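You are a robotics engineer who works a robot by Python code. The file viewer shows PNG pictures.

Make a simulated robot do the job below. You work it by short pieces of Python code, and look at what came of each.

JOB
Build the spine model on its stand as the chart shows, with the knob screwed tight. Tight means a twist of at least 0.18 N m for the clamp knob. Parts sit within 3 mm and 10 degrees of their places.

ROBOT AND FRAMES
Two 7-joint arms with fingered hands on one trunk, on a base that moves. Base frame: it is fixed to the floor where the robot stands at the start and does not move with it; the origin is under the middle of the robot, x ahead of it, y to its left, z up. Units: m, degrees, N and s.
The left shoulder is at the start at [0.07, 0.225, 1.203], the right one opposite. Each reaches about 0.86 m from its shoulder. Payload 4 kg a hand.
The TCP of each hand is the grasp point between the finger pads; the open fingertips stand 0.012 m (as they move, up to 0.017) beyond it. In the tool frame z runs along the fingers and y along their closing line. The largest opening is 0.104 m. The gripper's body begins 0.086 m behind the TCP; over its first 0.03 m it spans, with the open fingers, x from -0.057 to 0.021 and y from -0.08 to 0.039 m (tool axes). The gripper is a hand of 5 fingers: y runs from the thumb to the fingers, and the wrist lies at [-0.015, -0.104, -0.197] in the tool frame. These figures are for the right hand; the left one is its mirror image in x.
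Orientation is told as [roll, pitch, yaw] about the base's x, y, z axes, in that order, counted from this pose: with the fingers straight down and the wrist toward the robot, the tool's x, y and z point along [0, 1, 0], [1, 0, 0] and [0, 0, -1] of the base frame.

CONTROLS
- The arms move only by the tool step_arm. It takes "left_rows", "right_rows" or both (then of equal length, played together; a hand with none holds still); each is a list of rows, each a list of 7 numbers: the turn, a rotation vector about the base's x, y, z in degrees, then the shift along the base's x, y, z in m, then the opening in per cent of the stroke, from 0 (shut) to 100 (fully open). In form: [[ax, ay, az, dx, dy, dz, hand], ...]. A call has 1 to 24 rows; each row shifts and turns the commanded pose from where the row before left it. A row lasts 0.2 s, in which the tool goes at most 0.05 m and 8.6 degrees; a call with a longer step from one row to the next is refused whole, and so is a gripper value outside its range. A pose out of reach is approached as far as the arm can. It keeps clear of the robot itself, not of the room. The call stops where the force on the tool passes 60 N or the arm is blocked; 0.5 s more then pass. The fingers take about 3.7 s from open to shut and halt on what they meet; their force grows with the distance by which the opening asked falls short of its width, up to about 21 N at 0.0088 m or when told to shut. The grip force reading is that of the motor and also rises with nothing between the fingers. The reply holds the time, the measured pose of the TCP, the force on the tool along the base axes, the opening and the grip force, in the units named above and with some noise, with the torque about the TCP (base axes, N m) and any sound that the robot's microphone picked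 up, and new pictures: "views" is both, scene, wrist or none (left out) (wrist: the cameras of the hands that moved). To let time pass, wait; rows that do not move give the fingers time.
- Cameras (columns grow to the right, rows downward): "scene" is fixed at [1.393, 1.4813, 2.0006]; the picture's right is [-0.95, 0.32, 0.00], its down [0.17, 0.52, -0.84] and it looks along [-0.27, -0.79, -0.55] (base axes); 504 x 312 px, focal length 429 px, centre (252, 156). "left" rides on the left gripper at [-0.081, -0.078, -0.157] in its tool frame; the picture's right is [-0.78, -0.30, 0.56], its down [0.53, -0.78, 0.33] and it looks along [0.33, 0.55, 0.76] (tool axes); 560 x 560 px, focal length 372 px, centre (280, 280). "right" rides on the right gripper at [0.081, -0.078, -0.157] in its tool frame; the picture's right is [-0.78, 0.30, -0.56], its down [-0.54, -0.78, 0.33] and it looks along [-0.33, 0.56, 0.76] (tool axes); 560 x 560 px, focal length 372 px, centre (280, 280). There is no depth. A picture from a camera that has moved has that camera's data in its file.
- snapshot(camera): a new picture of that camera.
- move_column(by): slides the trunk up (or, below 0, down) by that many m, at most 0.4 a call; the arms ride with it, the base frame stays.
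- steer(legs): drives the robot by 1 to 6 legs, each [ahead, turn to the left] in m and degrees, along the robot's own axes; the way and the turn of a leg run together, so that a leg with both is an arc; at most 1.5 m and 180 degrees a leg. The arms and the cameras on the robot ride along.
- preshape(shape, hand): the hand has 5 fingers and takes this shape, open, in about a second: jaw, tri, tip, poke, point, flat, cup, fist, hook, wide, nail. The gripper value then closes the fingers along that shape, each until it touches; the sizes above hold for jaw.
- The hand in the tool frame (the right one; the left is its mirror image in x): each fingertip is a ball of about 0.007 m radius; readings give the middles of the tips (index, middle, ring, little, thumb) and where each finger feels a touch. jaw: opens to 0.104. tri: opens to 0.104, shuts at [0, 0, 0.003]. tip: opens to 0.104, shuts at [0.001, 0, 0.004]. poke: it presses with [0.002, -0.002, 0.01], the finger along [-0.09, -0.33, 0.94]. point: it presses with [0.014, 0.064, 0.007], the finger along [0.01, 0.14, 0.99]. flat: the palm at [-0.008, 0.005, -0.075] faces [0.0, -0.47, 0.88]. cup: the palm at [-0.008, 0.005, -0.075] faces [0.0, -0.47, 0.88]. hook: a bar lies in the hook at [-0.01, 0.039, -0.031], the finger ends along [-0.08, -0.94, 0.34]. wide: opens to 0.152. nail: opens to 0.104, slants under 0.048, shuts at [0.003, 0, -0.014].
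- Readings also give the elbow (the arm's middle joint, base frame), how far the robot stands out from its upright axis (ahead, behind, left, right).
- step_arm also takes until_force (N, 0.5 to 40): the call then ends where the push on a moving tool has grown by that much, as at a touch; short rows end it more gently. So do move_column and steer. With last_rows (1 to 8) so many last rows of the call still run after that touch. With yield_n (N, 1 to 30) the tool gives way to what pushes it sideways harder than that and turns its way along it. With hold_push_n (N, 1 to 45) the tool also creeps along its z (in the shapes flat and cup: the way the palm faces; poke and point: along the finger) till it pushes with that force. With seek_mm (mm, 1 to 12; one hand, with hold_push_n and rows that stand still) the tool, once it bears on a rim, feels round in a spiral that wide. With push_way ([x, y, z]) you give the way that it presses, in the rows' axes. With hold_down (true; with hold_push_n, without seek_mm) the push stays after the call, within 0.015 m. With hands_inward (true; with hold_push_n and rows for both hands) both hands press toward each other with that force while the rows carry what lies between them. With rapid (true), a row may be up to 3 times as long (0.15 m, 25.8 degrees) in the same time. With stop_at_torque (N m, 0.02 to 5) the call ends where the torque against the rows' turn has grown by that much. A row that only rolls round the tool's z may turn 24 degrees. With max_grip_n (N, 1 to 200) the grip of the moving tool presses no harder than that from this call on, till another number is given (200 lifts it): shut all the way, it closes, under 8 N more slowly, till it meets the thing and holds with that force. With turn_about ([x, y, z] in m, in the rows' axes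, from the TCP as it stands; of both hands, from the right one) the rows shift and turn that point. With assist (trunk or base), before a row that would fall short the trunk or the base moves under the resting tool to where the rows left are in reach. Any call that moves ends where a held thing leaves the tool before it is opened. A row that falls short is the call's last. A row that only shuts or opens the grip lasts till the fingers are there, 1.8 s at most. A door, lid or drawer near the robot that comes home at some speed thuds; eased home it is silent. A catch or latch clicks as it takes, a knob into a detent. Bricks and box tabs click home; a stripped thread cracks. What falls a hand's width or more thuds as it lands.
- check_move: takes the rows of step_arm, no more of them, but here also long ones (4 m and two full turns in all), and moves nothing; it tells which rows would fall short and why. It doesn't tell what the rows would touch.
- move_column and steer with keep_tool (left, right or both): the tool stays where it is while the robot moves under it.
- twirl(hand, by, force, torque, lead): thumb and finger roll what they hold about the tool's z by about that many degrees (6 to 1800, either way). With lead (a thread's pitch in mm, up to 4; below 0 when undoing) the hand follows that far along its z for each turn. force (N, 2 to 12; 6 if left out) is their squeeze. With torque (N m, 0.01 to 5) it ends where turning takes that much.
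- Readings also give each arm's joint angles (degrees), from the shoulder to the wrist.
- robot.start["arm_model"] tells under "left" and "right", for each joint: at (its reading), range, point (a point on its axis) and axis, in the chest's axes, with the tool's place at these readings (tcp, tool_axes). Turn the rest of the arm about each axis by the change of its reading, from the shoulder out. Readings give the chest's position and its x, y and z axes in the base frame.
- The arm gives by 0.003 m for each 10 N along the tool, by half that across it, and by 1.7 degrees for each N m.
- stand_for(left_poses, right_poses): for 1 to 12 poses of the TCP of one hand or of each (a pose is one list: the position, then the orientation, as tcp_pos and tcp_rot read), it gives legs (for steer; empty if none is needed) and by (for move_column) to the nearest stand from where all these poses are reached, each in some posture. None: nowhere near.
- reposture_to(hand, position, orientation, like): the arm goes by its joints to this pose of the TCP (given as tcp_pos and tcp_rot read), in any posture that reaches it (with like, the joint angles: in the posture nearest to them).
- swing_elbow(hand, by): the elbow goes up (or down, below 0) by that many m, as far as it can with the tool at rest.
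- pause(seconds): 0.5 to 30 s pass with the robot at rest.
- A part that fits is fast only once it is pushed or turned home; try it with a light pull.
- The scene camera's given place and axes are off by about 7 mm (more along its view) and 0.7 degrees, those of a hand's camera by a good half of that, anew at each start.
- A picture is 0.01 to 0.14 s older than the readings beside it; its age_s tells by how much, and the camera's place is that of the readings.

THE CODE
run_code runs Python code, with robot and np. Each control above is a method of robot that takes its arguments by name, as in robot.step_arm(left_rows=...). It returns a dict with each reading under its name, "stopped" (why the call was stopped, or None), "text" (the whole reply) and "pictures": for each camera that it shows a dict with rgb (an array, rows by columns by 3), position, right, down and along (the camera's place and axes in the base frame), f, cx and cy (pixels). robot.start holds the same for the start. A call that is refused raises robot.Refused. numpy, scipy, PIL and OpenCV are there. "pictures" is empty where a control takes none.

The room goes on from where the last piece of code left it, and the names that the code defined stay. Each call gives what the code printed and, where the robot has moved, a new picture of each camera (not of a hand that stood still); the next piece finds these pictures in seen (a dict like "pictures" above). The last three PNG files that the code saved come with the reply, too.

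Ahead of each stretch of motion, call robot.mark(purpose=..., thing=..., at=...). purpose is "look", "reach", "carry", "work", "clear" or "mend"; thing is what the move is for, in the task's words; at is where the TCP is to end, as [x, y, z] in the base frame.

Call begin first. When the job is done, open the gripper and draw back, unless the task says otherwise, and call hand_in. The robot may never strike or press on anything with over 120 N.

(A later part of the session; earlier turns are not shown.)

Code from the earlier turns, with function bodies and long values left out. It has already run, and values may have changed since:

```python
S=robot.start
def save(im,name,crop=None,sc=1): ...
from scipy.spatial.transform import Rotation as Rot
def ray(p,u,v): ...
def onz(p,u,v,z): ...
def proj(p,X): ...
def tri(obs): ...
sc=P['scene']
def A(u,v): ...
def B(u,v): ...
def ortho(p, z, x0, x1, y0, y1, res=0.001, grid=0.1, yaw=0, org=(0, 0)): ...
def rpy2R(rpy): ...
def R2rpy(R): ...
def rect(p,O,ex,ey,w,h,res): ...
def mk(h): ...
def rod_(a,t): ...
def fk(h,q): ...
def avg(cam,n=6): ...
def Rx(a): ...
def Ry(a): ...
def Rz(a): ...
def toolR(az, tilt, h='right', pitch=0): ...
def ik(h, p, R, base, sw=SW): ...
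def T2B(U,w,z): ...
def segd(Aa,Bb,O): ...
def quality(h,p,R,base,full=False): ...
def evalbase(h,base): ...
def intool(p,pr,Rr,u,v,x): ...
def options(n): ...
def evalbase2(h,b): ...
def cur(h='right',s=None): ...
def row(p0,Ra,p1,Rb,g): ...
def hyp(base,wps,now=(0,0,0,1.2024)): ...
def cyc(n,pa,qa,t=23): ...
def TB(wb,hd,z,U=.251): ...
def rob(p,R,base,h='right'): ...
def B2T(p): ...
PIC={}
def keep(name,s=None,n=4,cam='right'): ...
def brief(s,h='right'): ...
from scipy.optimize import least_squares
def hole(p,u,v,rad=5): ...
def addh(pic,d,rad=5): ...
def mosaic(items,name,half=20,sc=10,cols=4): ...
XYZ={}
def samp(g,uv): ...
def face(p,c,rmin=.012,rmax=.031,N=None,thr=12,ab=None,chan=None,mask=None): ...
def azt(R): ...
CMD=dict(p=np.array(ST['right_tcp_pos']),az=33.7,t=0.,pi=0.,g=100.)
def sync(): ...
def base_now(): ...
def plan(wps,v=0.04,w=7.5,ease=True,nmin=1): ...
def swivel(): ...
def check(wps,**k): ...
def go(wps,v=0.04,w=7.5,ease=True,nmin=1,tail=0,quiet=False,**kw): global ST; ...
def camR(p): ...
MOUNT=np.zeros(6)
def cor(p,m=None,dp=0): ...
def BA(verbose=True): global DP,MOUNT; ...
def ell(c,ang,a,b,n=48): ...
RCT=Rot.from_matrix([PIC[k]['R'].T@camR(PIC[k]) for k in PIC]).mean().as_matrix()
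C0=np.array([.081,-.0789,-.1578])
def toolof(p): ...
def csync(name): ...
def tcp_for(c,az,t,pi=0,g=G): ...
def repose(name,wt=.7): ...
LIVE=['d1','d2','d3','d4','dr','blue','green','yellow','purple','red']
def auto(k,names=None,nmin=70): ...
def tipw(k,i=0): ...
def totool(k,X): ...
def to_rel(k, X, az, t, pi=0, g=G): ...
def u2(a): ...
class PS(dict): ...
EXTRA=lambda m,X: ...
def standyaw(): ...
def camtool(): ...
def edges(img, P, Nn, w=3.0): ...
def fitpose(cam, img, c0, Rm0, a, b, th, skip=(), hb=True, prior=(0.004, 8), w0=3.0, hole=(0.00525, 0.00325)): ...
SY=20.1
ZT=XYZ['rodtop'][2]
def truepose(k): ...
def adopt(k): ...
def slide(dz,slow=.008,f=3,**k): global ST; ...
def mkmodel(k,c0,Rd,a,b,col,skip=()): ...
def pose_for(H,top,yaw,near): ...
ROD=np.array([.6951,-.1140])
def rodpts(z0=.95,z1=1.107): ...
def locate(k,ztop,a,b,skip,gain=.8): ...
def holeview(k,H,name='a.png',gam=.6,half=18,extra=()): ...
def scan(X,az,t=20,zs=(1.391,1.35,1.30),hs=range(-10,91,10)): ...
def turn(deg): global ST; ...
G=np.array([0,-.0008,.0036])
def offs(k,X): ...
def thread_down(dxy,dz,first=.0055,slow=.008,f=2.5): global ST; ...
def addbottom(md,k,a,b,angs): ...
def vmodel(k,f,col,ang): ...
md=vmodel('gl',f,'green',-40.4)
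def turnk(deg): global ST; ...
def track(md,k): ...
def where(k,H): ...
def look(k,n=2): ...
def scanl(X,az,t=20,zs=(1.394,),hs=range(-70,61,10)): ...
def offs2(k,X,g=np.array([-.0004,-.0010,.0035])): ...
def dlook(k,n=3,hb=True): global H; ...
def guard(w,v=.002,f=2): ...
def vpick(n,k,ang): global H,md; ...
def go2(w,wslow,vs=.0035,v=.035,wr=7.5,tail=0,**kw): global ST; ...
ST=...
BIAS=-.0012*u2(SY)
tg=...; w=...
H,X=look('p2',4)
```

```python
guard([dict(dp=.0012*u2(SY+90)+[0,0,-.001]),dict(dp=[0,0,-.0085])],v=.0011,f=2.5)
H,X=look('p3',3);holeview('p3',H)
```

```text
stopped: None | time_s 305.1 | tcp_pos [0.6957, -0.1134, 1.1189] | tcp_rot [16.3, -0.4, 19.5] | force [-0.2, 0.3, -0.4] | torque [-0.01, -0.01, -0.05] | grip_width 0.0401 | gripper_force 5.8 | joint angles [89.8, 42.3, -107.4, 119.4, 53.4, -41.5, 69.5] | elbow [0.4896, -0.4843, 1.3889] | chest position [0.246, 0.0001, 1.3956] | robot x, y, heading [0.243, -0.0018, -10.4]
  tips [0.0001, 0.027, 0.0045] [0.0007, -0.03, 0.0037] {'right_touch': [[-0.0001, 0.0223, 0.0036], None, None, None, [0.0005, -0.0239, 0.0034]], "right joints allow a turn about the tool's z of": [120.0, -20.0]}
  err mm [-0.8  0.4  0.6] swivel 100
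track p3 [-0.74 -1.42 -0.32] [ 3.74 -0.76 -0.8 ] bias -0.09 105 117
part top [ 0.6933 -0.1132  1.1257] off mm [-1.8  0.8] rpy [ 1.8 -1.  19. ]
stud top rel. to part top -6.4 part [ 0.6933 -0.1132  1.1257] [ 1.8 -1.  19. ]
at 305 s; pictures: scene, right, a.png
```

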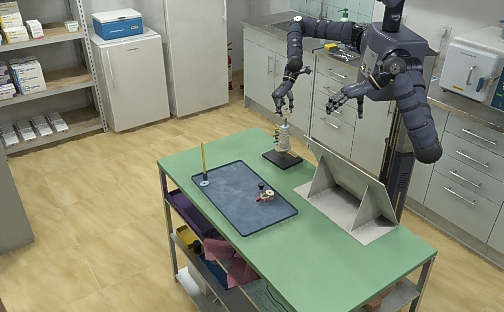

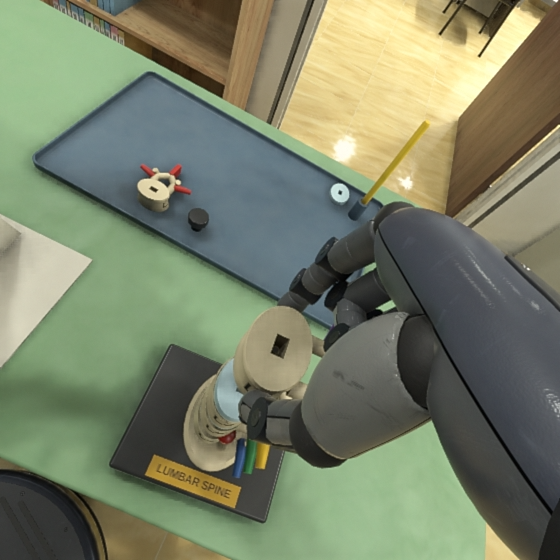

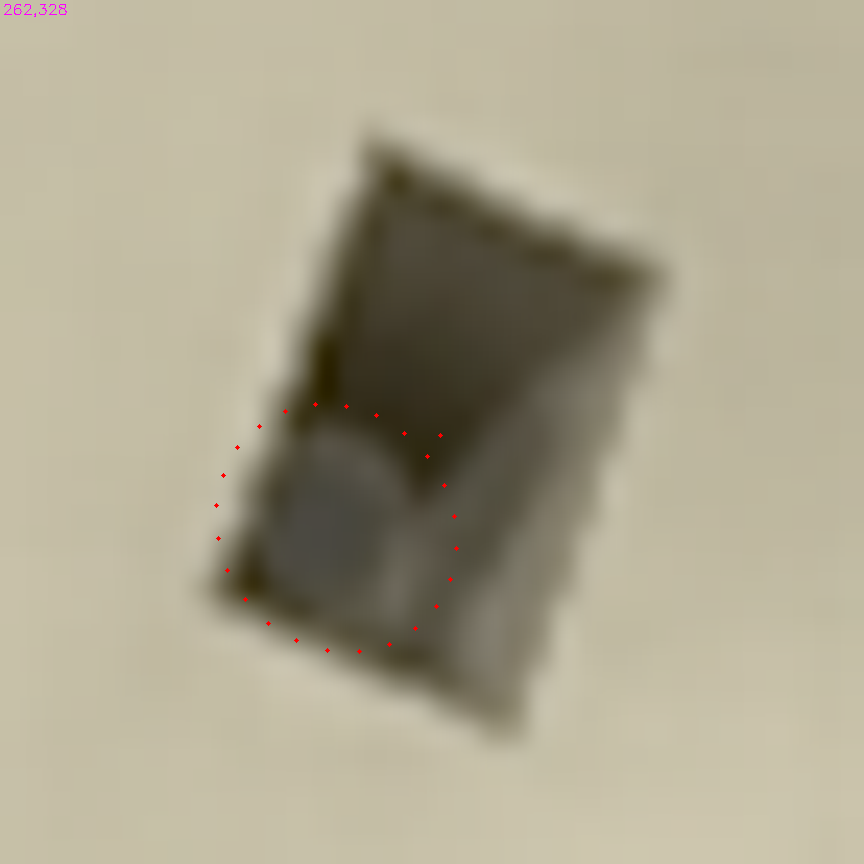

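```python
thread_down([0,0],X[2]-1.074+.003,first=.002,f=3)
H,X=look('p4');print(swivel())
# counter behind the robot: foot of the cabinets and top edge
for uv in [(247,107),(305,148),(447,230),(500,260)]: print('foot',B2T(onz(sc,*uv,0.0)))
for uv in [(243,23),(312,52)]: print('top',B2T(onz(sc,*uv,0.9)))
print(ST['stands out'])
```

```text
11 rows
stopped: stopped in row 11 (right hand): the force on the tool changed by as much as was asked; the commanded pose now lies on the row's line, as far along as the tool got | time_s 309.4 | tcp_pos [0.6963, -0.1143, 1.0671] | tcp_rot [16.3, -0.4, 19.5] | force [-0.5, 0.0, 1.5] | torque [0.0, 0.04, 0.0] | grip_width 0.04 | gripper_force 6.0 | joint angles [82.5, 40.9, -108.7, 115.7, 44.6, -38.6, 71.8] | elbow [0.4916, -0.4779, 1.3535] | chest position [0.2454, 0.0014, 1.3952] | robot x, y, heading [0.243, -0.0018, -10.4]
  tips [0.0001, 0.0255, 0.004] [0.0007, -0.03, 0.0037] {'right_touch': [[0.0001, 0.0226, 0.0041], None, None, None, [0.0007, -0.0243, 0.0036]], "right joints allow a turn about the tool's z of": [130.0, -20.0], 'stopped in row 11 (right hand)': "the force on the tool changed by as much as was asked; the commanded pose now lies on the row's line, as far along as the tool got"}
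track p4 [  8.99 -10.42 -19.2 ] [ 4.7   1.83 -4.22] bias -4.97 84 117
part top [ 0.6842 -0.1132  1.0952] off mm [-10.9   0.8] rpy [ 2.7  1.6 15.6]
99
foot [-0.5029 -2.2665  0.    ]
foot [-0.4633 -1.3167  0.    ]
foot [-0.5547  0.0248  0.    ]
foot [-0.5837  0.3762  0.    ]
top [-0.4037 -2.1764  0.9   ]
top [-0.3989 -1.2563  0.9   ]
[0.527, 0.27, 0.58, 0.499]
at 309 s; pictures: scene, right
```

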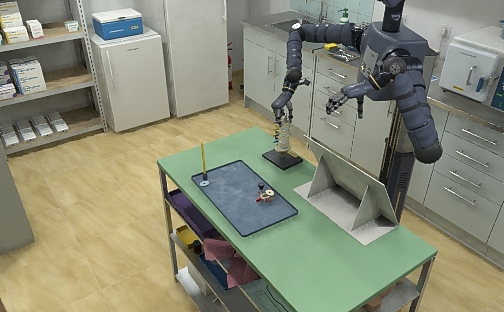

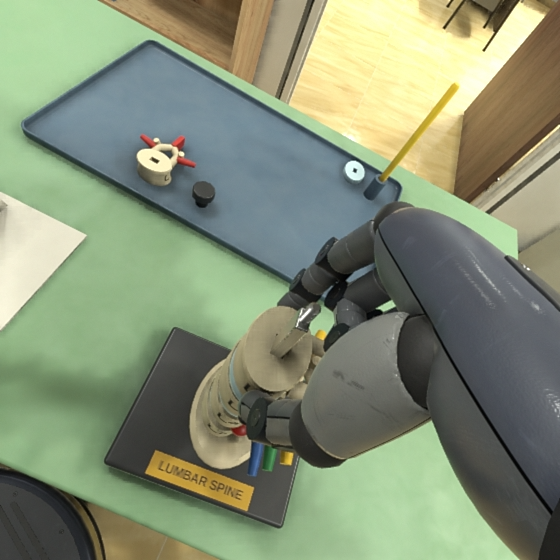

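```python
print('chart corner',tri([(cor('rod1'),388,171),(cor('rod2'),458,176),(cor('g1'),34.5,112),(cor('g2'),30,122)]))
w=[dict(dp=-.008*u2(110)+[0,0,.03]),dict(p=[.715,-.17,1.16],t=10)]
if check([dict(g=56)]+w):
    robot.mark(purpose="clear",thing="purple vertebra L2",at=[.715,-.17,1.16])
    go([dict(g=56,dp=[0,0,.0005])],quiet=True)
    go(w,v=.03);keep('after_p',n=3);repose('after_p')
    RIGHT=dict(CMD=dict(CMD),C0=C0,RCT=RCT,MOUNT=MOUNT.copy())
    robot.mark(purpose="reach",thing="fifth disc",at=[1.103,-0.034,0.877])
    ST=robot.preshape(shape='tip',hand='left');brief(ST,'left')
    keep('L3',cam='left');print(ST['left_fingertips'])
    mosaic([('L3',258,262)],'a.png',24,16,1)
    save(PIC['after_p']['rgb'],'b.png',(20,300,280,560),4)
```

```text
chart corner (array([0.7053, 0.1024, 1.1267]), [0.0015790405000622894, 0.004373219587958767, 0.0019172531346819941, 0.0009321082413419648])
4 rows; arm clearance at swivel 40/60/80/100 [0.131 0.131 0.131 0.131] now 99 | every row is in reach
stopped: None | time_s 312.3 | tcp_pos [0.7166, -0.1708, 1.1608] | tcp_rot [10.2, -0.5, 19.6] | force [-0.6, -0.5, 0.7] | torque [0.02, 0.05, 0.0] | grip_width 0.0593 | gripper_force 0.1 | joint angles [99.3, 47.4, -109.5, 118.7, 64.6, -43.3, 56.9] | elbow [0.4633, -0.5046, 1.4272] | chest position [0.2455, 0.0013, 1.3948] | robot x, y, heading [0.243, -0.0018, -10.4]
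  tips [0.0001, 0.0356, 0.0043] [0.0008, -0.0377, 0.0032] {"right joints allow a turn about the tool's z of": [130.0, -20.0]}
  err mm [ 1.6 -0.8  0.8] swivel 102
stopped: None | time_s 313.2 | tcp_pos [0.6486, 0.2964, 1.3094] | tcp_rot [1.2, -11.5, -20.6] | force [0.0, -1.0, 0.0] | torque [-0.02, 0.0, -0.01] | grip_width 0.1034 | gripper_force 0.0 | joint angles [-1.1, 55.0, 52.5, 143.9, 81.1, -103.4, 18.4] | elbow [0.4139, 0.4811, 1.218] | chest position [0.2457, 0.0016, 1.3949] | robot x, y, heading [0.243, -0.0018, -10.4]
  tips [0.0005, 0.0578, 0.0028] [-0.0008, -0.0588, 0.0019] {}
[[0.0005, 0.0578, 0.0028], [0.0085, -0.0033, -0.0446], [0.0251, -0.0073, -0.0532], [0.0361, -0.0093, -0.0574], [-0.0008, -0.0588, 0.0019]]
at 313 s; pictures: scene, right, a.png, b.png
```

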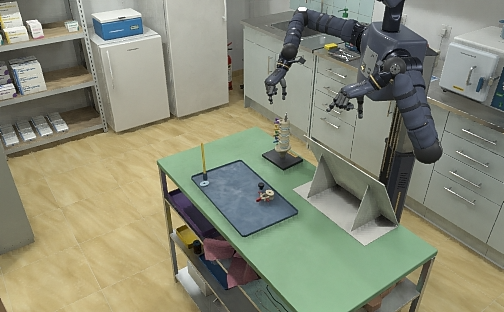

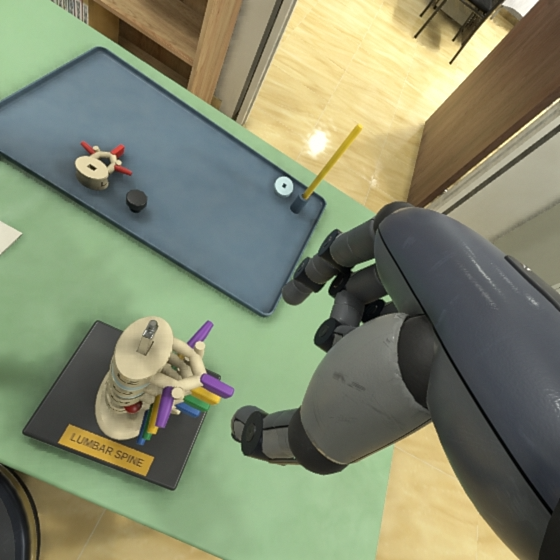

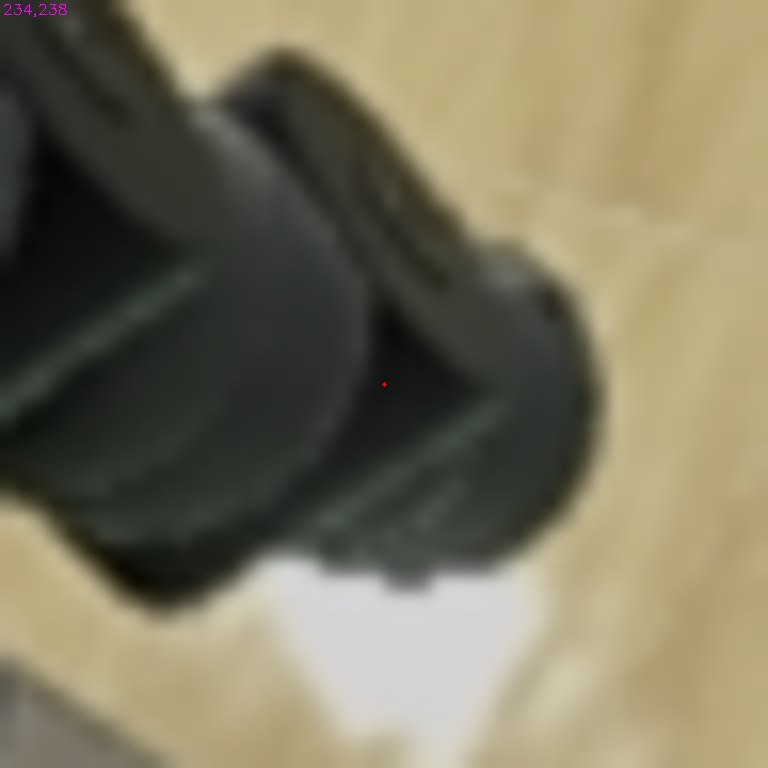

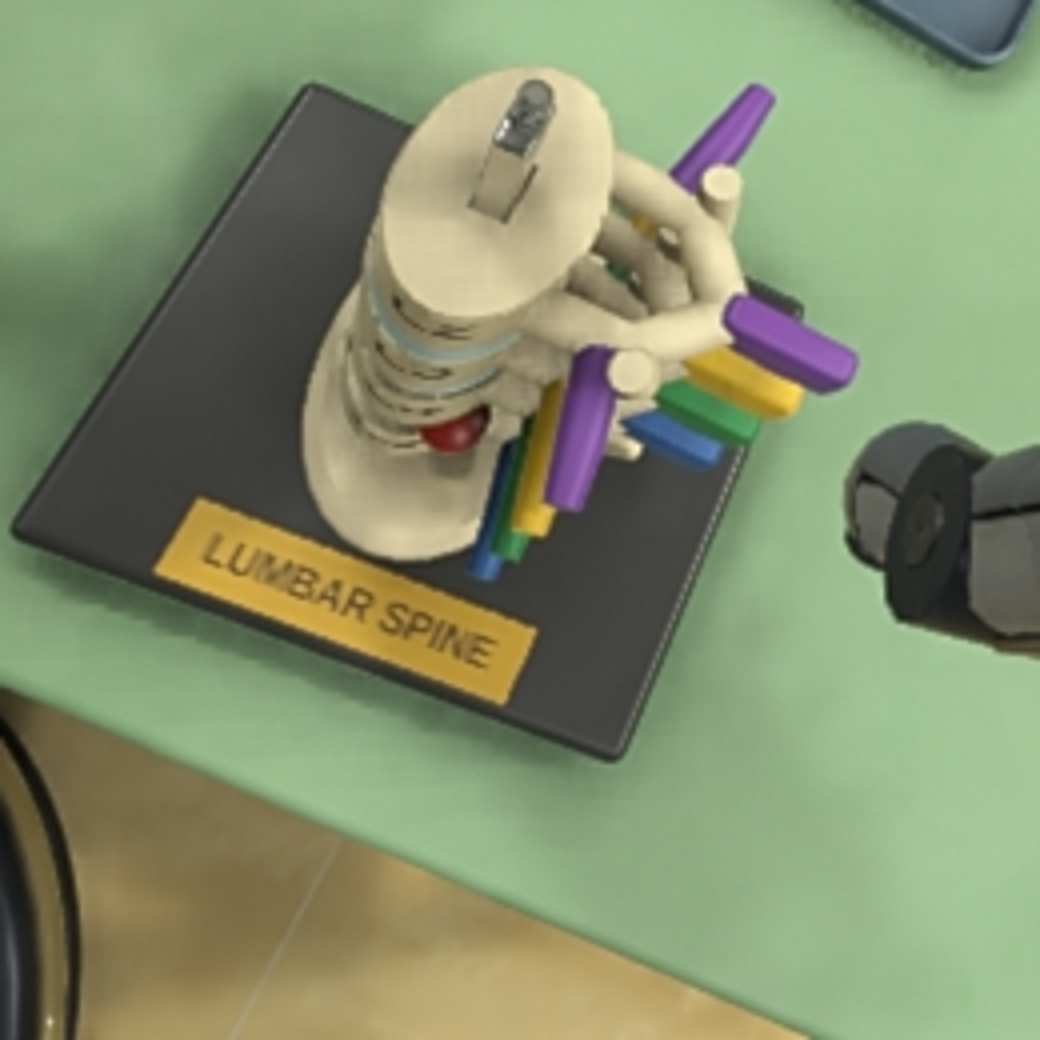

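```python
XYZ['knob'],e=tri([(cor('d1h',None,DP['d1h']),110.6,197.7),(cor('pv'),260.5,535),(cor('r2',None,DP['r2']),172.5,397.5)]);print('knob',XYZ['knob'],e)
RC={k:cor(k,None,DP.get(k,0)) for k in PIC if not k.startswith('L')}
HAND='left';SGN=-1
_toolR=toolR
def TR(az,t,pi=0): return _toolR(az,t,HAND,pi)
def tcp_for(c,az,t,pi=0,g=None): return np.array(c)-TR(az,t,pi)@(G if g is None else g)
def azt(R):
    e=R2rpy(R);return e[2],e[0]*SGN,e[1]
def sync():
    p,R=cur(HAND);a,t,pi=azt(R);a+=360*round((CMD['az']-a)/360);CMD.update(p=p,az=a,t=t,pi=pi)
_brief=brief
def brief(s,h=None):
    h=h or HAND
    ks=['time_s',h+'_tcp_pos',h+'_tcp_rot',h+'_force',h+'_torque',h+'_grip_width',h+'_gripper_force',h+'_joint angles',h+'_elbow','chest position']
    print('stopped:',s['stopped'],'|',' | '.join(f"{k.replace(h+'_','')} {s.get(k)}" for k in ks))
    print('  tips',s[h+'_fingertips'][0],s[h+'_fingertips'][4],{k:v for k,v in s.items() if k not in S and not k.startswith('stopped')})
def keep(name,s=None,n=4,cam=None):
    s=s or ST;cam=cam or HAND
    p=avg(cam,n);p['tcp'],p['R']=cur(cam,s);p['tips']=np.array(s[cam+'_fingertips']);PIC[name]=p;return p
def toolR(az,t,h=None,pitch=0): return _toolR(az,t,HAND,pitch)
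def swivel():
    p,R=cur(HAND);sw=np.radians(np.arange(-30,181,1.));o=ik(HAND,p,R,base_now(),sw)
    return None if o is None else int(round(np.degrees(sw[np.linalg.norm(o[2]-ST[HAND+'_elbow'],axis=1).argmin()])))
def check(wps,**k):
    rows,Y,Rs=plan(wps,**k);cl=[]
    for y,R in zip(Y,Rs):
        f=quality(HAND,y[:3],R,base_now(),True);cl.append(f[[8,10,12,14],9] if f is not None else [-9]*4)
    idx=np.unique(np.linspace(0,len(rows),min(len(rows),24)+1).round().astype(int))
    rr=[row(Y[a,:3],Rs[a],Y[b,:3],Rs[b],np.clip(Y[b,6],0,100)) for a,b in zip(idx[:-1],idx[1:])]
    t=robot.check_move(**{HAND+'_rows':rr})['text'].split(HAND+' fingertips')[0].strip()
    print(len(rows),'rows; arm clearance at swivel 60/80/100/120',np.min(cl,0).round(3),'now',swivel(),'|',t)
    return t.startswith('every row is in reach')
def go(wps,v=0.04,w=7.5,ease=True,nmin=1,tail=0,quiet=False,**kw):
    global ST
    rows,Y,Rs=plan(wps,v,w,ease,nmin);rows+=[[0,0,0,0,0,0,rows[-1][6]]]*tail
    nch=int(np.ceil(len(rows)/24));sz=int(np.ceil(len(rows)/nch))
    for i in range(0,len(rows),sz):
        ST=robot.step_arm(**{HAND+'_rows':rows[i:i+sz]},**kw)
        if ST['stopped']: break
    y=Y[-1];CMD.update(p=y[:3].copy(),az=y[3],t=y[4],pi=y[5],g=float(np.clip(y[6],0,100)))
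    e=np.array(ST[HAND+'_tcp_pos'])-CMD['p']
    if not quiet or ST['stopped']: brief(ST);print('  err mm',(e*1000).round(1),'swivel',swivel())
    if ST['stopped']: sync()
    return ST
OBS=np.array([[ROD[0],ROD[1],z] for z in np.arange(.94,1.121,.02)]+[[1.089,-.0775,z] for z in np.arange(.9,1.061,.02)]+[T2B(.706,w,1.128) for w in np.arange(-.106,.33,.03)]+[T2B(.706-.148*t,-.106,1.128-.265*t) for t in np.arange(0,1,.1)])
Ls=['L1','L2','L3']
RCT=Rot.from_matrix([PIC[k]['R'].T@camR(PIC[k]) for k in Ls]).mean().as_matrix();C0=np.array([-.081,-.0785,-.1575]);MOUNT=np.zeros(6)
for k in Ls: print(k,repose(k))
CMD.update(az=-20,g=100);sync();print(CMD,swivel())
b=base_now()
for hd in(-52,-58):
    B_=(b[0],b[1],hd,b[3]);print(hd)
    for n,az,t in[('d2',16.5,14),('red',-75.5,3),('knob',-60,0),('knob',-90,0),('nerve',-10,0)]: print(' ',n,rob(tcp_for(XYZ[n]-[0,0,0 if n=='d2' else .008],az,t),TR(az,t),B_,'left'))
    for az,t,z in[(-160,14,1.14),(-160,3,1.14),(-110,0,1.13),(-90,0,1.13),(-110,0,1.31)]: print('  place',az,t,z,rob(np.r_[ROD,z],TR(az,t),B_,'left'))
tp=np.array([b[0],b[1],0])+.70*u2(-1+45)+[0,0,1.22];print(tp)
print(quality('left',tp,TR(50,10),b,True)[4:15].round(2))
check([dict(p=tp,az=50,t=10,pi=0,g=51)])
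```

```text
knob [0.8734 0.0718 0.8877] [0.0005066539902133994, 0.00016144490493823763, 0.0005938065822485812]
L1 (array([ 0.5, -2.1,  0.7]), array([ 0.03, -0.05,  0.05]))
L2 (array([ 0.3, -0.4, -2.4]), array([-0.01,  0.03, -0.03]))
L3 (array([-0.1, -1.6, -1. ]), array([-0.02,  0.02, -0.01]))
{'p': array([0.6486, 0.2964, 1.3094]), 'az': np.float64(-20.6), 't': np.float64(-1.1999999999999984), 'pi': np.float64(-11.499999999999996), 'g': 100} 34
-52
  d2 (np.float64(17.1106887490107), (100, 35))
  red (np.float64(11.446294137762766), (110, 76))
  knob (np.float64(8.314655807839285), (110, 87))
  knob (np.float64(18.112121394969), (110, 74))
  nerve (np.float64(47.60194519571877), (90, 65))
  place -160 14 1.14 (np.float64(21.966529847747893), (90, 105))
  place -160 3 1.14 (np.float64(25.460921845042904), (90, 112))
  place -110 0 1.13 (np.float64(7.7563364110414454), (70, 130))
  place -90 0 1.13 (np.float64(0.624737177010843), (70, 137))
  place -110 0 1.31 (np.float64(10.367214927311835), (59, 127))
-58
  d2 (np.float64(23.274240931954274), (110, 41))
  red (np.float64(5.258868551523285), (110, 76))
  knob (np.float64(6.29866778980768), (110, 87))
  knob (np.float64(16.401498485570755), (110, 74))
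  nerve (np.float64(47.75677045657288), (90, 69))
  place -160 14 1.14 (np.float64(21.70024950503651), (90, 109))
  place -160 3 1.14 (np.float64(20.756847817939388), (80, 116))
  place -110 0 1.13 (np.float64(4.852616132267542), (70, 133))
  place -90 0 1.13 (np.float64(-2.1791677343042295), (40, 140))
  place -110 0 1.31 (np.float64(7.550267232139959), (50, 130))
[0.7492 0.4879 1.22  ]
[[  20.     13.57   39.41   38.02  116.83   18.39 -112.53   34.57    2.47    0.08    1.16]
 [  30.      6.72   45.97   37.04  116.83   26.33 -109.19   43.23    5.81    0.1     1.18]
 [  40.     -0.92   52.58   37.21  116.83   33.5  -104.82   51.16   10.18    0.12    1.2 ]
 [  50.    -10.02   59.09   39.11  116.83   39.87  -99.59   58.33   15.41    0.15    1.24]
 [  60.    -21.77   65.31   43.9   116.83   45.47  -93.65   64.81   21.35    0.18    1.27]
 [  70.    -38.47   70.81   53.79  116.83   50.36  -87.16   70.67   27.17    0.2     1.31]
 [  80.    -63.44   74.66   72.04  116.83   54.61  -80.21   76.02    2.56    0.22    1.36]
 [  90.    -95.73   75.43   97.66  116.83   58.31  -72.91   80.99  -29.73    0.23    1.4 ]
 [ 100.   -124.51   72.69  119.76  116.83   61.48  -65.34   85.68  -58.51    0.24    1.45]
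 [ 110.   -144.28   67.74  132.76  116.83   64.15  -57.56   90.23  -78.28    0.24    1.49]
 [ 120.   -157.75   61.75  139.33  116.83   66.29  -49.61   94.78  -91.75    0.24    1.53]]
11 rows; arm clearance at swivel 60/80/100/120 [0.175 0.219 0.236 0.236] now 34 | every row is in reach
at 313 s; pictures: scene
```

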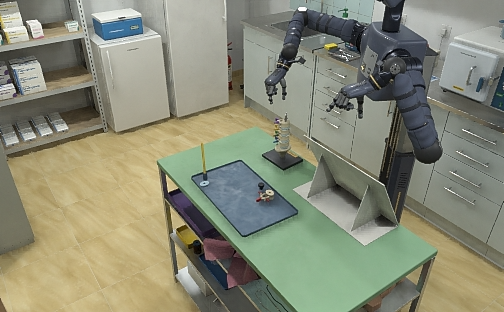

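```python
tp=np.array([b[0],b[1],0])+.75*u2(35)+[0,0,1.23];Rt=TR(42,10)
f=quality('left',tp,Rt,b,True);print(f[9:15].round(2))
q=f[12,1:8]
if q[0]<0: q[0]+=180;q[1]=180-q[1];q[2]-=180
print(q)
robot.mark(purpose="reach",thing="fifth disc",at=[1.103,-0.034,0.877])
ST=robot.reposture_to(hand='left',position=[float(x) for x in tp],orientation=[float(x) for x in R2rpy(Rt)],like=[float(x) for x in q]);brief(ST);CMD['az']=42;sync();print(swivel())
```

```text
[[  70.     32.39   75.21  -17.12  101.03   49.73  -84.64   68.01   30.36    0.18    1.33]
 [  80.     51.     81.8   -42.03  101.03   55.1   -78.35   72.91   36.65    0.21    1.37]
 [  90.    112.3    83.93 -109.58  101.03   60.05  -71.65   77.31   37.42    0.24    1.41]
 [ 100.    150.01   78.69 -153.57  101.03   64.66  -64.62   81.27   -6.57    0.26    1.45]
 [ 110.    159.32   71.57 -169.22  101.03   69.02  -57.32   84.84  -22.22    0.27    1.49]
 [ 120.    161.54   64.13 -177.92  101.03   73.21  -49.81   88.03  -30.92    0.27    1.53]]
[ 150.0114   78.6875 -153.5695  101.0338   64.6601  -64.6195   81.2717]
stopped: None | time_s 319.1 | tcp_pos [0.8602, 0.4306, 1.2288] | tcp_rot [-10.0, 0.0, 41.9] | force [-0.2, 0.7, 0.0] | torque [-0.02, -0.04, 0.01] | grip_width 0.1042 | gripper_force 0.1 | joint angles [139.8, 81.7, -140.4, 101.0, 62.5, -67.7, 79.2] | elbow [0.4596, 0.5233, 1.4336] | chest position [0.246, 0.0002, 1.3944]
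  tips [0.0, 0.058, 0.0019] [-0.0002, -0.0595, 0.0024] {}
96
at 319 s; pictures: scene, left
```

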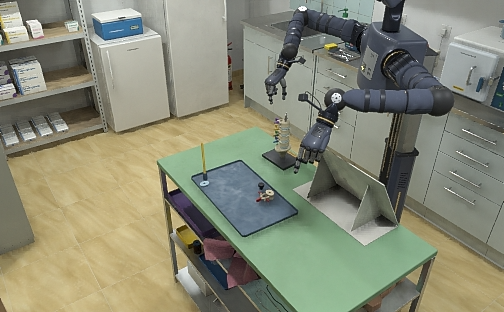

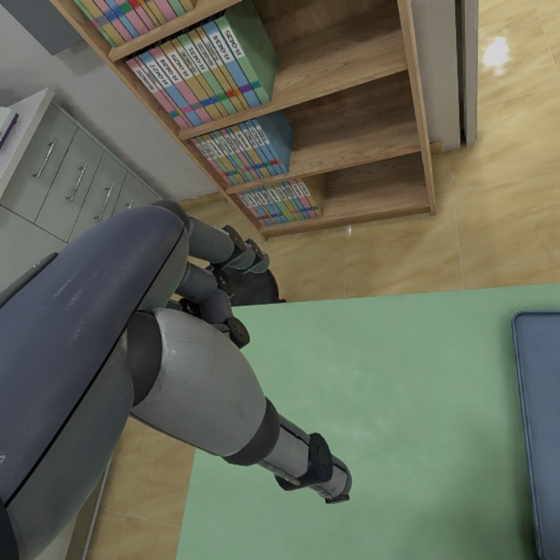

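```python
turn(-43);keep('L4');print(repose('L4'));print(ST['right_tcp_pos'],ST['right_elbow'])
save(PIC['L4']['rgb'],'a.png',None,2)
```

```text
stopped: None | time_s 321.9 | tcp_pos [0.992, -0.0982, 1.231] | tcp_rot [-9.9, -0.2, -0.7] | force [0.0, -0.1, 0.4] | torque [0.05, -0.02, 0.0] | grip_width 0.1042 | gripper_force 0.1 | joint angles [139.7, 81.8, -140.3, 101.1, 62.5, -67.8, 79.2] | elbow [0.7606, 0.2352, 1.4316] | chest position [0.2462, 0.0002, 1.3946]
  tips [0.0, 0.058, 0.0019] [-0.0002, -0.0595, 0.0024] {}
  base [  0.2462   0.0002 -52.9215   1.3946]
(array([-2.3, -1.5, -2.2]), array([-0.11,  0.07, -0.01]))
[0.4769, -0.4432, 1.1614] [0.0673, -0.5174, 1.4264]
at 322 s; pictures: scene, right, left, a.png
```

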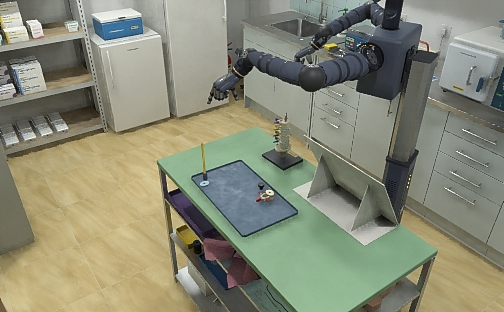

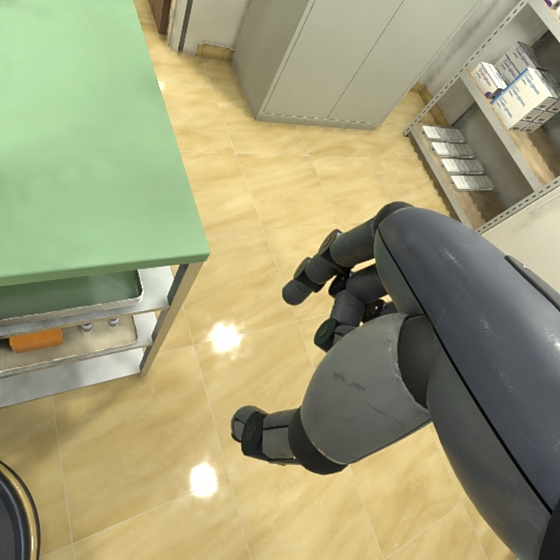

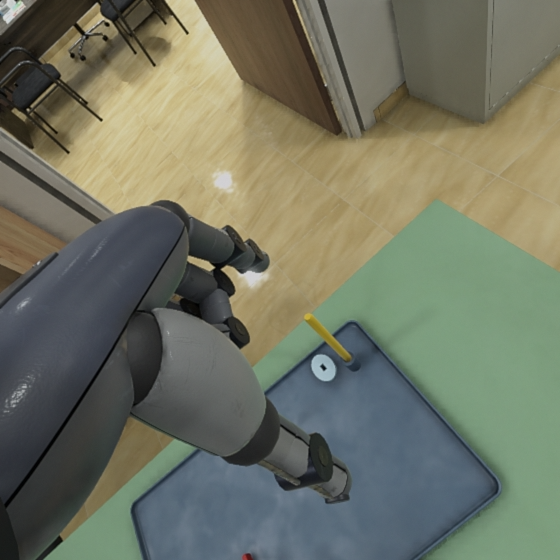

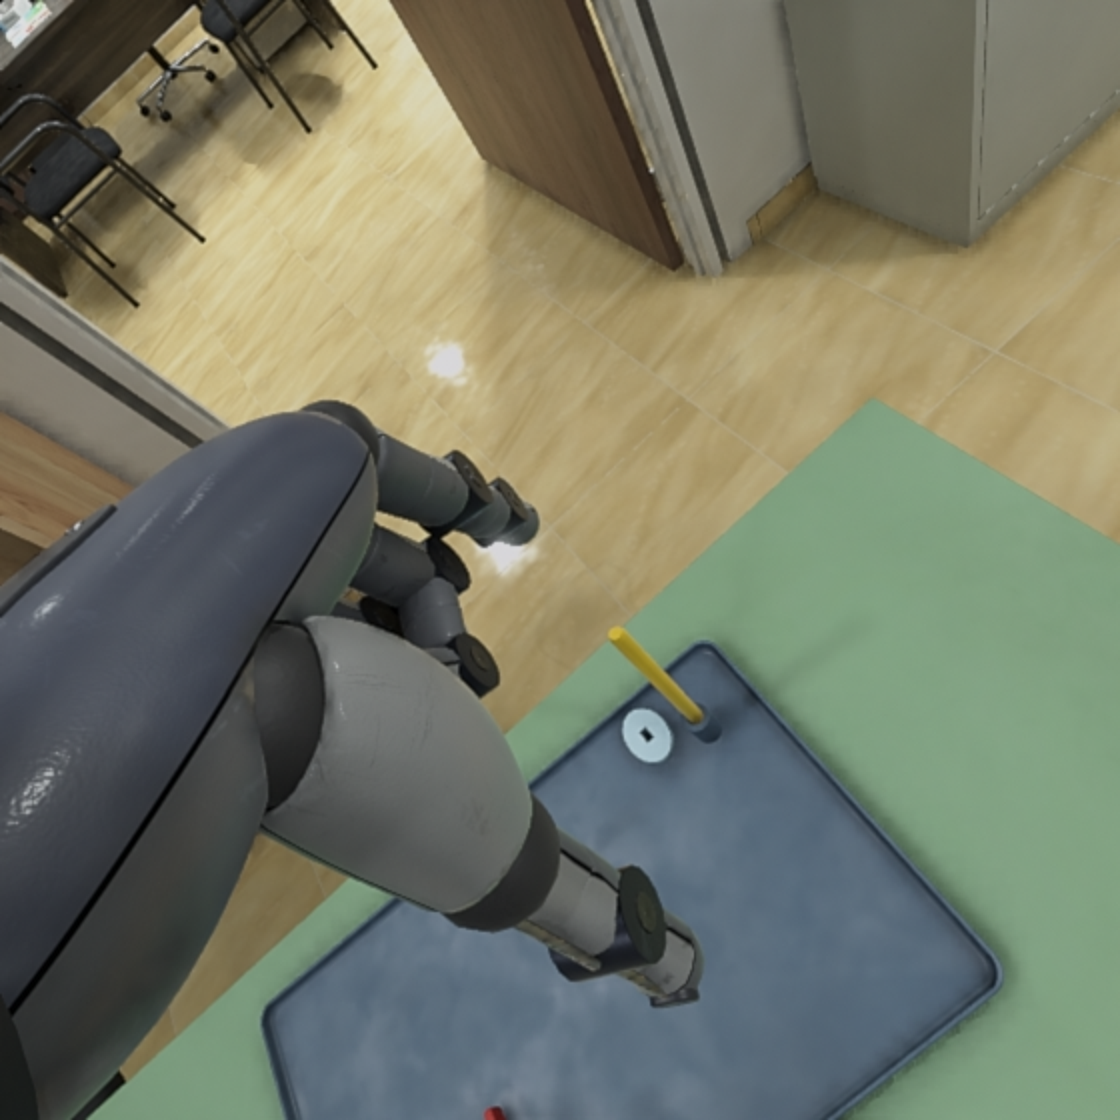

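```python
LOB=[]
def ladd(k,names):
    c=cor(k)
    for n in names:
        uv=proj(c,XYZ[n]);uv=hole(PIC[k],*uv,rad=max(4.5,.0075*372/((XYZ[n]-c['position'])@c['along'])))
        f=face(c,onz(c,*uv,XYZ[n][2]));print(k,n,f['c'],f['ab'].round(1),f['n'],np.round(uv,1),np.round(f['cuv'],1))
        if f['n']>60 and 19<f['ab'][0]<24 and 15<f['ab'][1]<18: LOB.append((k,XYZ[n],f['cuv'],.3))
LOB+=[('L4',XYZ['d2'],hole(PIC['L4'],323.5,367.5),.3),('L4',XYZ['nerve'],(308,316.7),.7),('L1',XYZ['d4'],hole(PIC['L1'],393,316),.3),('L1',XYZ['red'],hole(PIC['L1'],464,273),.3),('L1',XYZ['purple'],hole(PIC['L1'],483,203),.3),('L1',XYZ['d2'],hole(PIC['L1'],436.5,161,4),.3),('L2',XYZ['red'],hole(PIC['L2'],453.5,290),.3),('L2',XYZ['d2'],hole(PIC['L2'],421,176,4),.3)]
LF=[(np.array([.0002,.0579,.0024]),(260.6,262.9))]
def LBA():
    global MOUNT
    ps=sorted({o[0] for o in LOB});ct=dict(position=C0,right=RCT[:,0],down=RCT[:,1],along=RCT[:,2],f=371.8,cx=280.,cy=280.)
    def res(x):
        dp=dict(zip(ps,x[6:].reshape(-1,3)));C={k:cor(k,x[:6],dp[k]) for k in ps}
        return np.concatenate([x[:3]/np.radians(.5),x[3:6]/.004,x[6:]/.0009]+[(proj(C[k],X)-uv)/s for k,X,uv,s in LOB]+[(proj(cor(ct,x[:6]),X)-uv)/.8 for X,uv in LF])
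    s=least_squares(res,np.r_[MOUNT,np.zeros(3*len(ps))],x_scale=.001,loss='soft_l1',f_scale=2);MOUNT=s.x[:6];cov=np.sqrt(np.diag(np.linalg.inv(s.jac.T@s.jac)))
    DP.update(zip(ps,s.x[6:].reshape(-1,3)));print('cost',round(s.cost,1),len(s.fun)-len(s.x),'mount',np.degrees(MOUNT[:3]),MOUNT[3:]*1000,'sd',np.degrees(cov[:3]),cov[3:6]*1000,{k:(DP[k]*1000).round(1) for k in ps})
LBA()
G=np.array([0,-.0008,.0036]);c=XYZ['d2']
w=[dict(p=[1.08,-.035,1.11],az=15,t=17,pi=0,g=50),dict(p=tcp_for(c+[0,0,.055],16.8,18),az=16.8,t=18)]
if check(w+[dict(dp=[0,0,-.056])]):
    go2(w,[dict(dp=[0,0,-.012])],vs=.006,tail=1);keep('L5');print(repose('L5'));ladd('L5',['d2'])
    mosaic([('L5',266,294),('L5',*proj(cor('L5'),XYZ['holder'])),('L5',*proj(cor('L5'),XYZ['nerve']))],'a.png',24,10,3)
```

```text
cost 9.3 18 mount [ 0.0536 -0.2709 -0.1036] [-1.3826  0.9291  5.9892] sd [0.0823 0.1063 0.0955] [0.7765 0.6454 1.5485] {'L1': array([ 0.3, -0.2,  0.3]), 'L2': array([ 0.2,  0.3, -0.2]), 'L4': array([-1.2, -0.6, -0.9])}
12 rows; arm clearance at swivel 60/80/100/120 [0.009 0.036 0.063 0.085] now 95 | every row is in reach
stopped: None | time_s 325.0 | tcp_pos [1.1003, -0.034, 0.9184] | tcp_rot [-17.9, -0.1, 16.9] | force [-0.1, -0.2, -0.6] | torque [-0.01, -0.01, 0.01] | grip_width 0.0516 | gripper_force 0.0 | joint angles [68.0, 60.5, -122.5, 51.6, 49.2, -20.0, 120.0] | elbow [0.7872, 0.1222, 1.3188] | chest position [0.2444, -0.0001, 1.3945]
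  tips [0.0001, 0.0339, 0.0037] [-0.0004, -0.0343, 0.0036] {"left joints allow a turn about the tool's z of": [60.0, -50.0]}
  err mm [-3.2 -0.5 -1.6] swivel 135
(array([ 1.5, -0.8, -0.4]), array([-0.08,  0.09, -0.06]))
L5 d2 [ 1.102  -0.0341  0.8736] [21.5 16.5] 89 [308.8 371.7] [308.5 371. ]
at 325 s; pictures: scene, left, a.png
```

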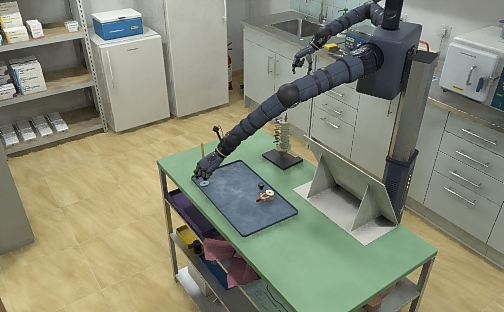

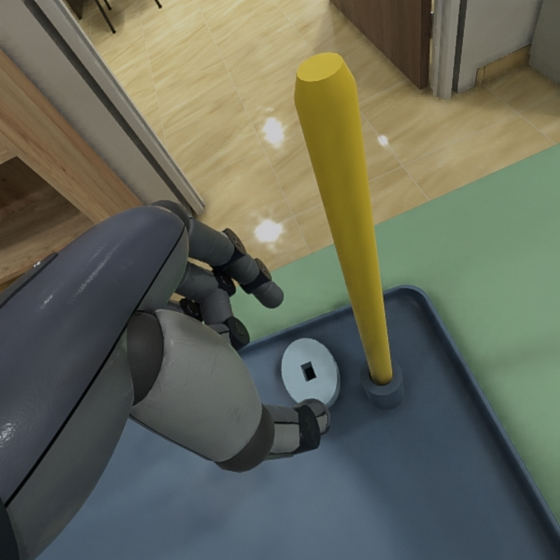

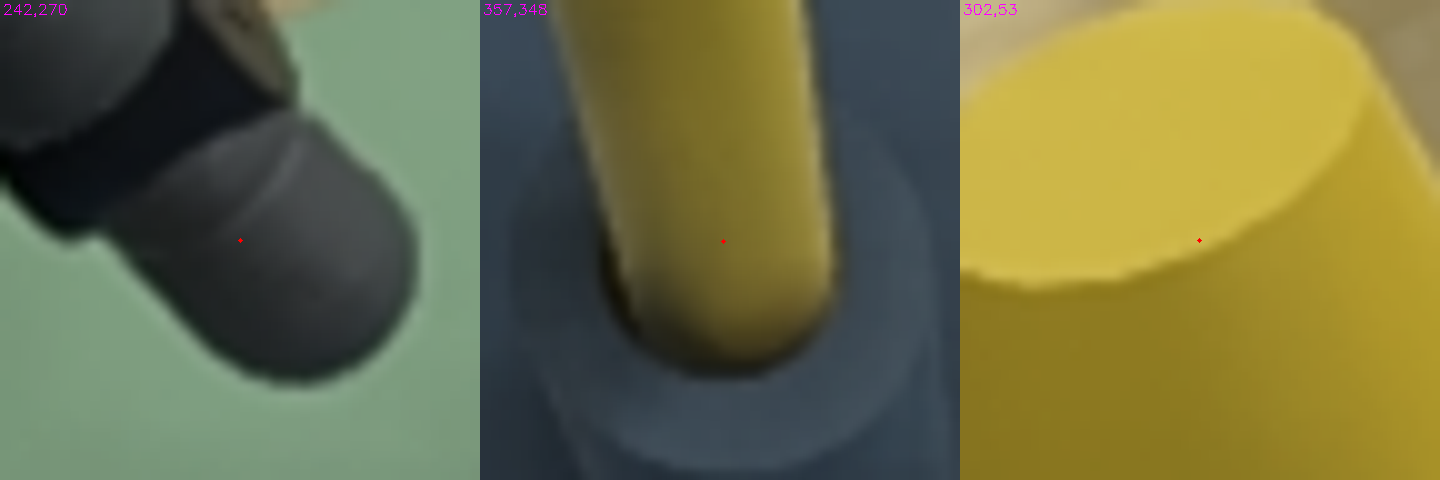

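```python
LF.append((np.array([0,.0337,.0037]),(271.5,296.2)));LOB.append(('L5',XYZ['holder'],(381.2,375.2),1.));LBA()
def xh(): return u2(CMD['az']+90*SGN)
def offs2(k,X,g=np.array([.0002,-.0010,.0035])):
    t,R=toolof(k);d=np.r_[(X-(t+R@g))[:2],0];print('offset mm: along y %.2f, toward index side %.2f'%(d@u2(CMD['az'])*1000,d@xh()*1000));return d
f=face(cor('L5'),c);d=offs2('L5',f['c'])
go2([dict(dp=.6*d+[0,0,-.024])],[dict(dp=[0,0,-.012])],v=.01,vs=.004,tail=1)
keep('L6',n=2);print(repose('L6'));ladd('L6',['d2']);f=face(cor('L6'),c);print(f['ang'],f['ab']);d=offs2('L6',f['c'])
```

```text
cost 11.5 24 mount [ 0.0585 -0.2919 -0.1083] [-0.7828  0.8605  6.7349] sd [0.0769 0.0906 0.0925] [0.6049 0.4797 1.2877] {'L1': array([ 0.2, -0.1,  0.4]), 'L2': array([ 0.1,  0.4, -0.2]), 'L4': array([-1.3, -0.3, -0.8]), 'L5': array([ 0.9, -0.2,  0. ])}
offset mm: along y 2.31, toward index side -0.16
stopped: None | time_s 327.1 | tcp_pos [1.1036, -0.0317, 0.8841] | tcp_rot [-17.9, -0.1, 16.9] | force [-0.3, -0.2, 0.5] | torque [-0.03, 0.01, 0.0] | grip_width 0.0516 | gripper_force 0.0 | joint angles [61.1, 54.6, -121.9, 41.1, 53.9, -14.9, 118.9] | elbow [0.7797, 0.0972, 1.2868] | chest position [0.2441, 0.0001, 1.3945]
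  tips [0.0001, 0.0339, 0.0037] [-0.0004, -0.0343, 0.0036] {'left_touch': [[0.0027, 0.0316, 0.0093], None, None, None, None], "left joints allow a turn about the tool's z of": [40.0, -40.0]}
  err mm [-1.2  1.3  0.1] swivel 141
(array([-0.2, -1.4, -1.5]), array([-0.07, -0.01, -0.03]))
L6 d2 [ 1.1037 -0.034   0.8736] [21.6 16.4] 102 [296.6 355.2] [295.9 354.4]
15.976739830929063 [21.6124 16.3561]
offset mm: along y 0.59, toward index side 0.91
at 327 s; pictures: scene, left
```

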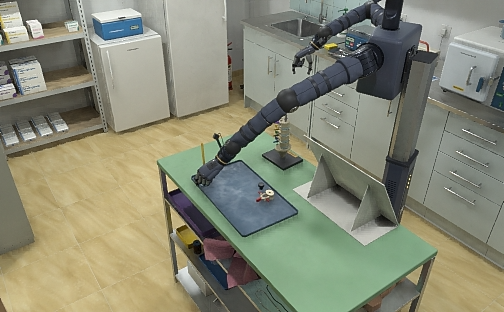

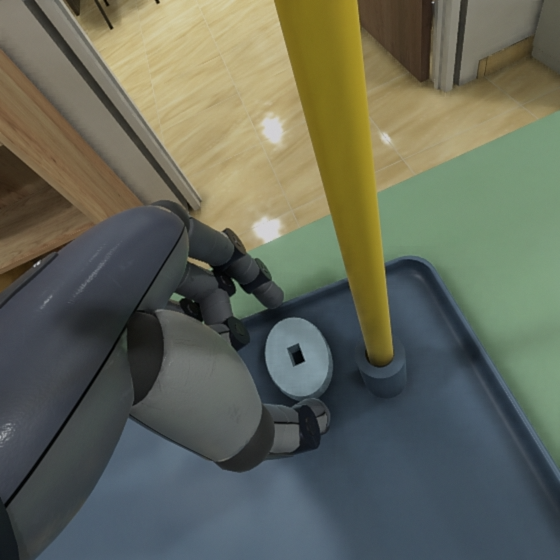

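```python
robot.mark(purpose="work",thing="fifth disc",at=[1.075,-0.041,0.882])
uy=u2(16.8)
go([dict(dp=-.003*uy+[0,0,.0025]),dict(dp=-.0064*uy+.0007*xh()),dict(dp=[0,0,-.002])],v=.002,ease=False,tail=1)
keep('L7',n=2);repose('L7');f=face(cor('L7'),c);print(f['c'],f['ang'],f['ab']);d=offs2('L7',f['c'])
go([dict(g=50)],tail=3,hold_push_n=2.5,push_way=[0,0,-1])
keep('L8',n=2);repose('L8');f=face(cor('L8'),c);print(f['c'],f['ang'],f['ab']);d=offs2('L8',f['c'])
save(np.clip(PIC['L8']['rgb']*1.5,0,255),'a.png',(200,250,420,450),5)
```

```text
stopped: None | time_s 328.8 | tcp_pos [1.0946, -0.0355, 0.8839] | tcp_rot [-17.9, -0.1, 16.9] | force [0.2, -0.2, 0.1] | torque [0.03, 0.02, -0.02] | grip_width 0.0524 | gripper_force 0.1 | joint angles [61.0, 56.3, -119.3, 45.3, 46.6, -17.5, 123.9] | elbow [0.779, 0.1055, 1.2904] | chest position [0.2442, 0.0, 1.3945]
  tips [0.0001, 0.0339, 0.0037] [-0.0004, -0.0343, 0.0036] {"left joints allow a turn about the tool's z of": [50.0, -40.0]}
  err mm [-1.4  0.9 -0.6] swivel 138
[ 1.1033 -0.0344  0.8736] 15.975377909800542 [21.6287 16.2852]
offset mm: along y 9.85, toward index side 0.20
stopped: None | time_s 330.0 | tcp_pos [1.0937, -0.0369, 0.8813] | tcp_rot [-18.1, -0.2, 17.0] | force [-0.6, -0.4, 2.6] | torque [-0.02, -0.1, -0.01] | grip_width 0.0517 | gripper_force 0.1 | joint angles [60.5, 55.9, -119.0, 44.7, 46.2, -17.3, 124.4] | elbow [0.7793, 0.1018, 1.2877] | chest position [0.2457, -0.0006, 1.3941]
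  tips [0.0001, 0.0339, 0.0037] [-0.0004, -0.0343, 0.0036] {'left_mean force': [-0.03, -0.22, 1.17], 'left_touch': [[0.001, 0.0341, 0.0079], None, None, None, None], 'right_mean force': [0.19, -0.04, 0.2], "left joints allow a turn about the tool's z of": [50.0, -40.0]}
  err mm [-2.3 -0.5 -3.2] swivel 139
[ 1.1023 -0.0349  0.8736] 15.994174022313345 [21.6367 16.3272]
offset mm: along y 9.54, toward index side -0.27
at 330 s; pictures: scene, left, a.png
```

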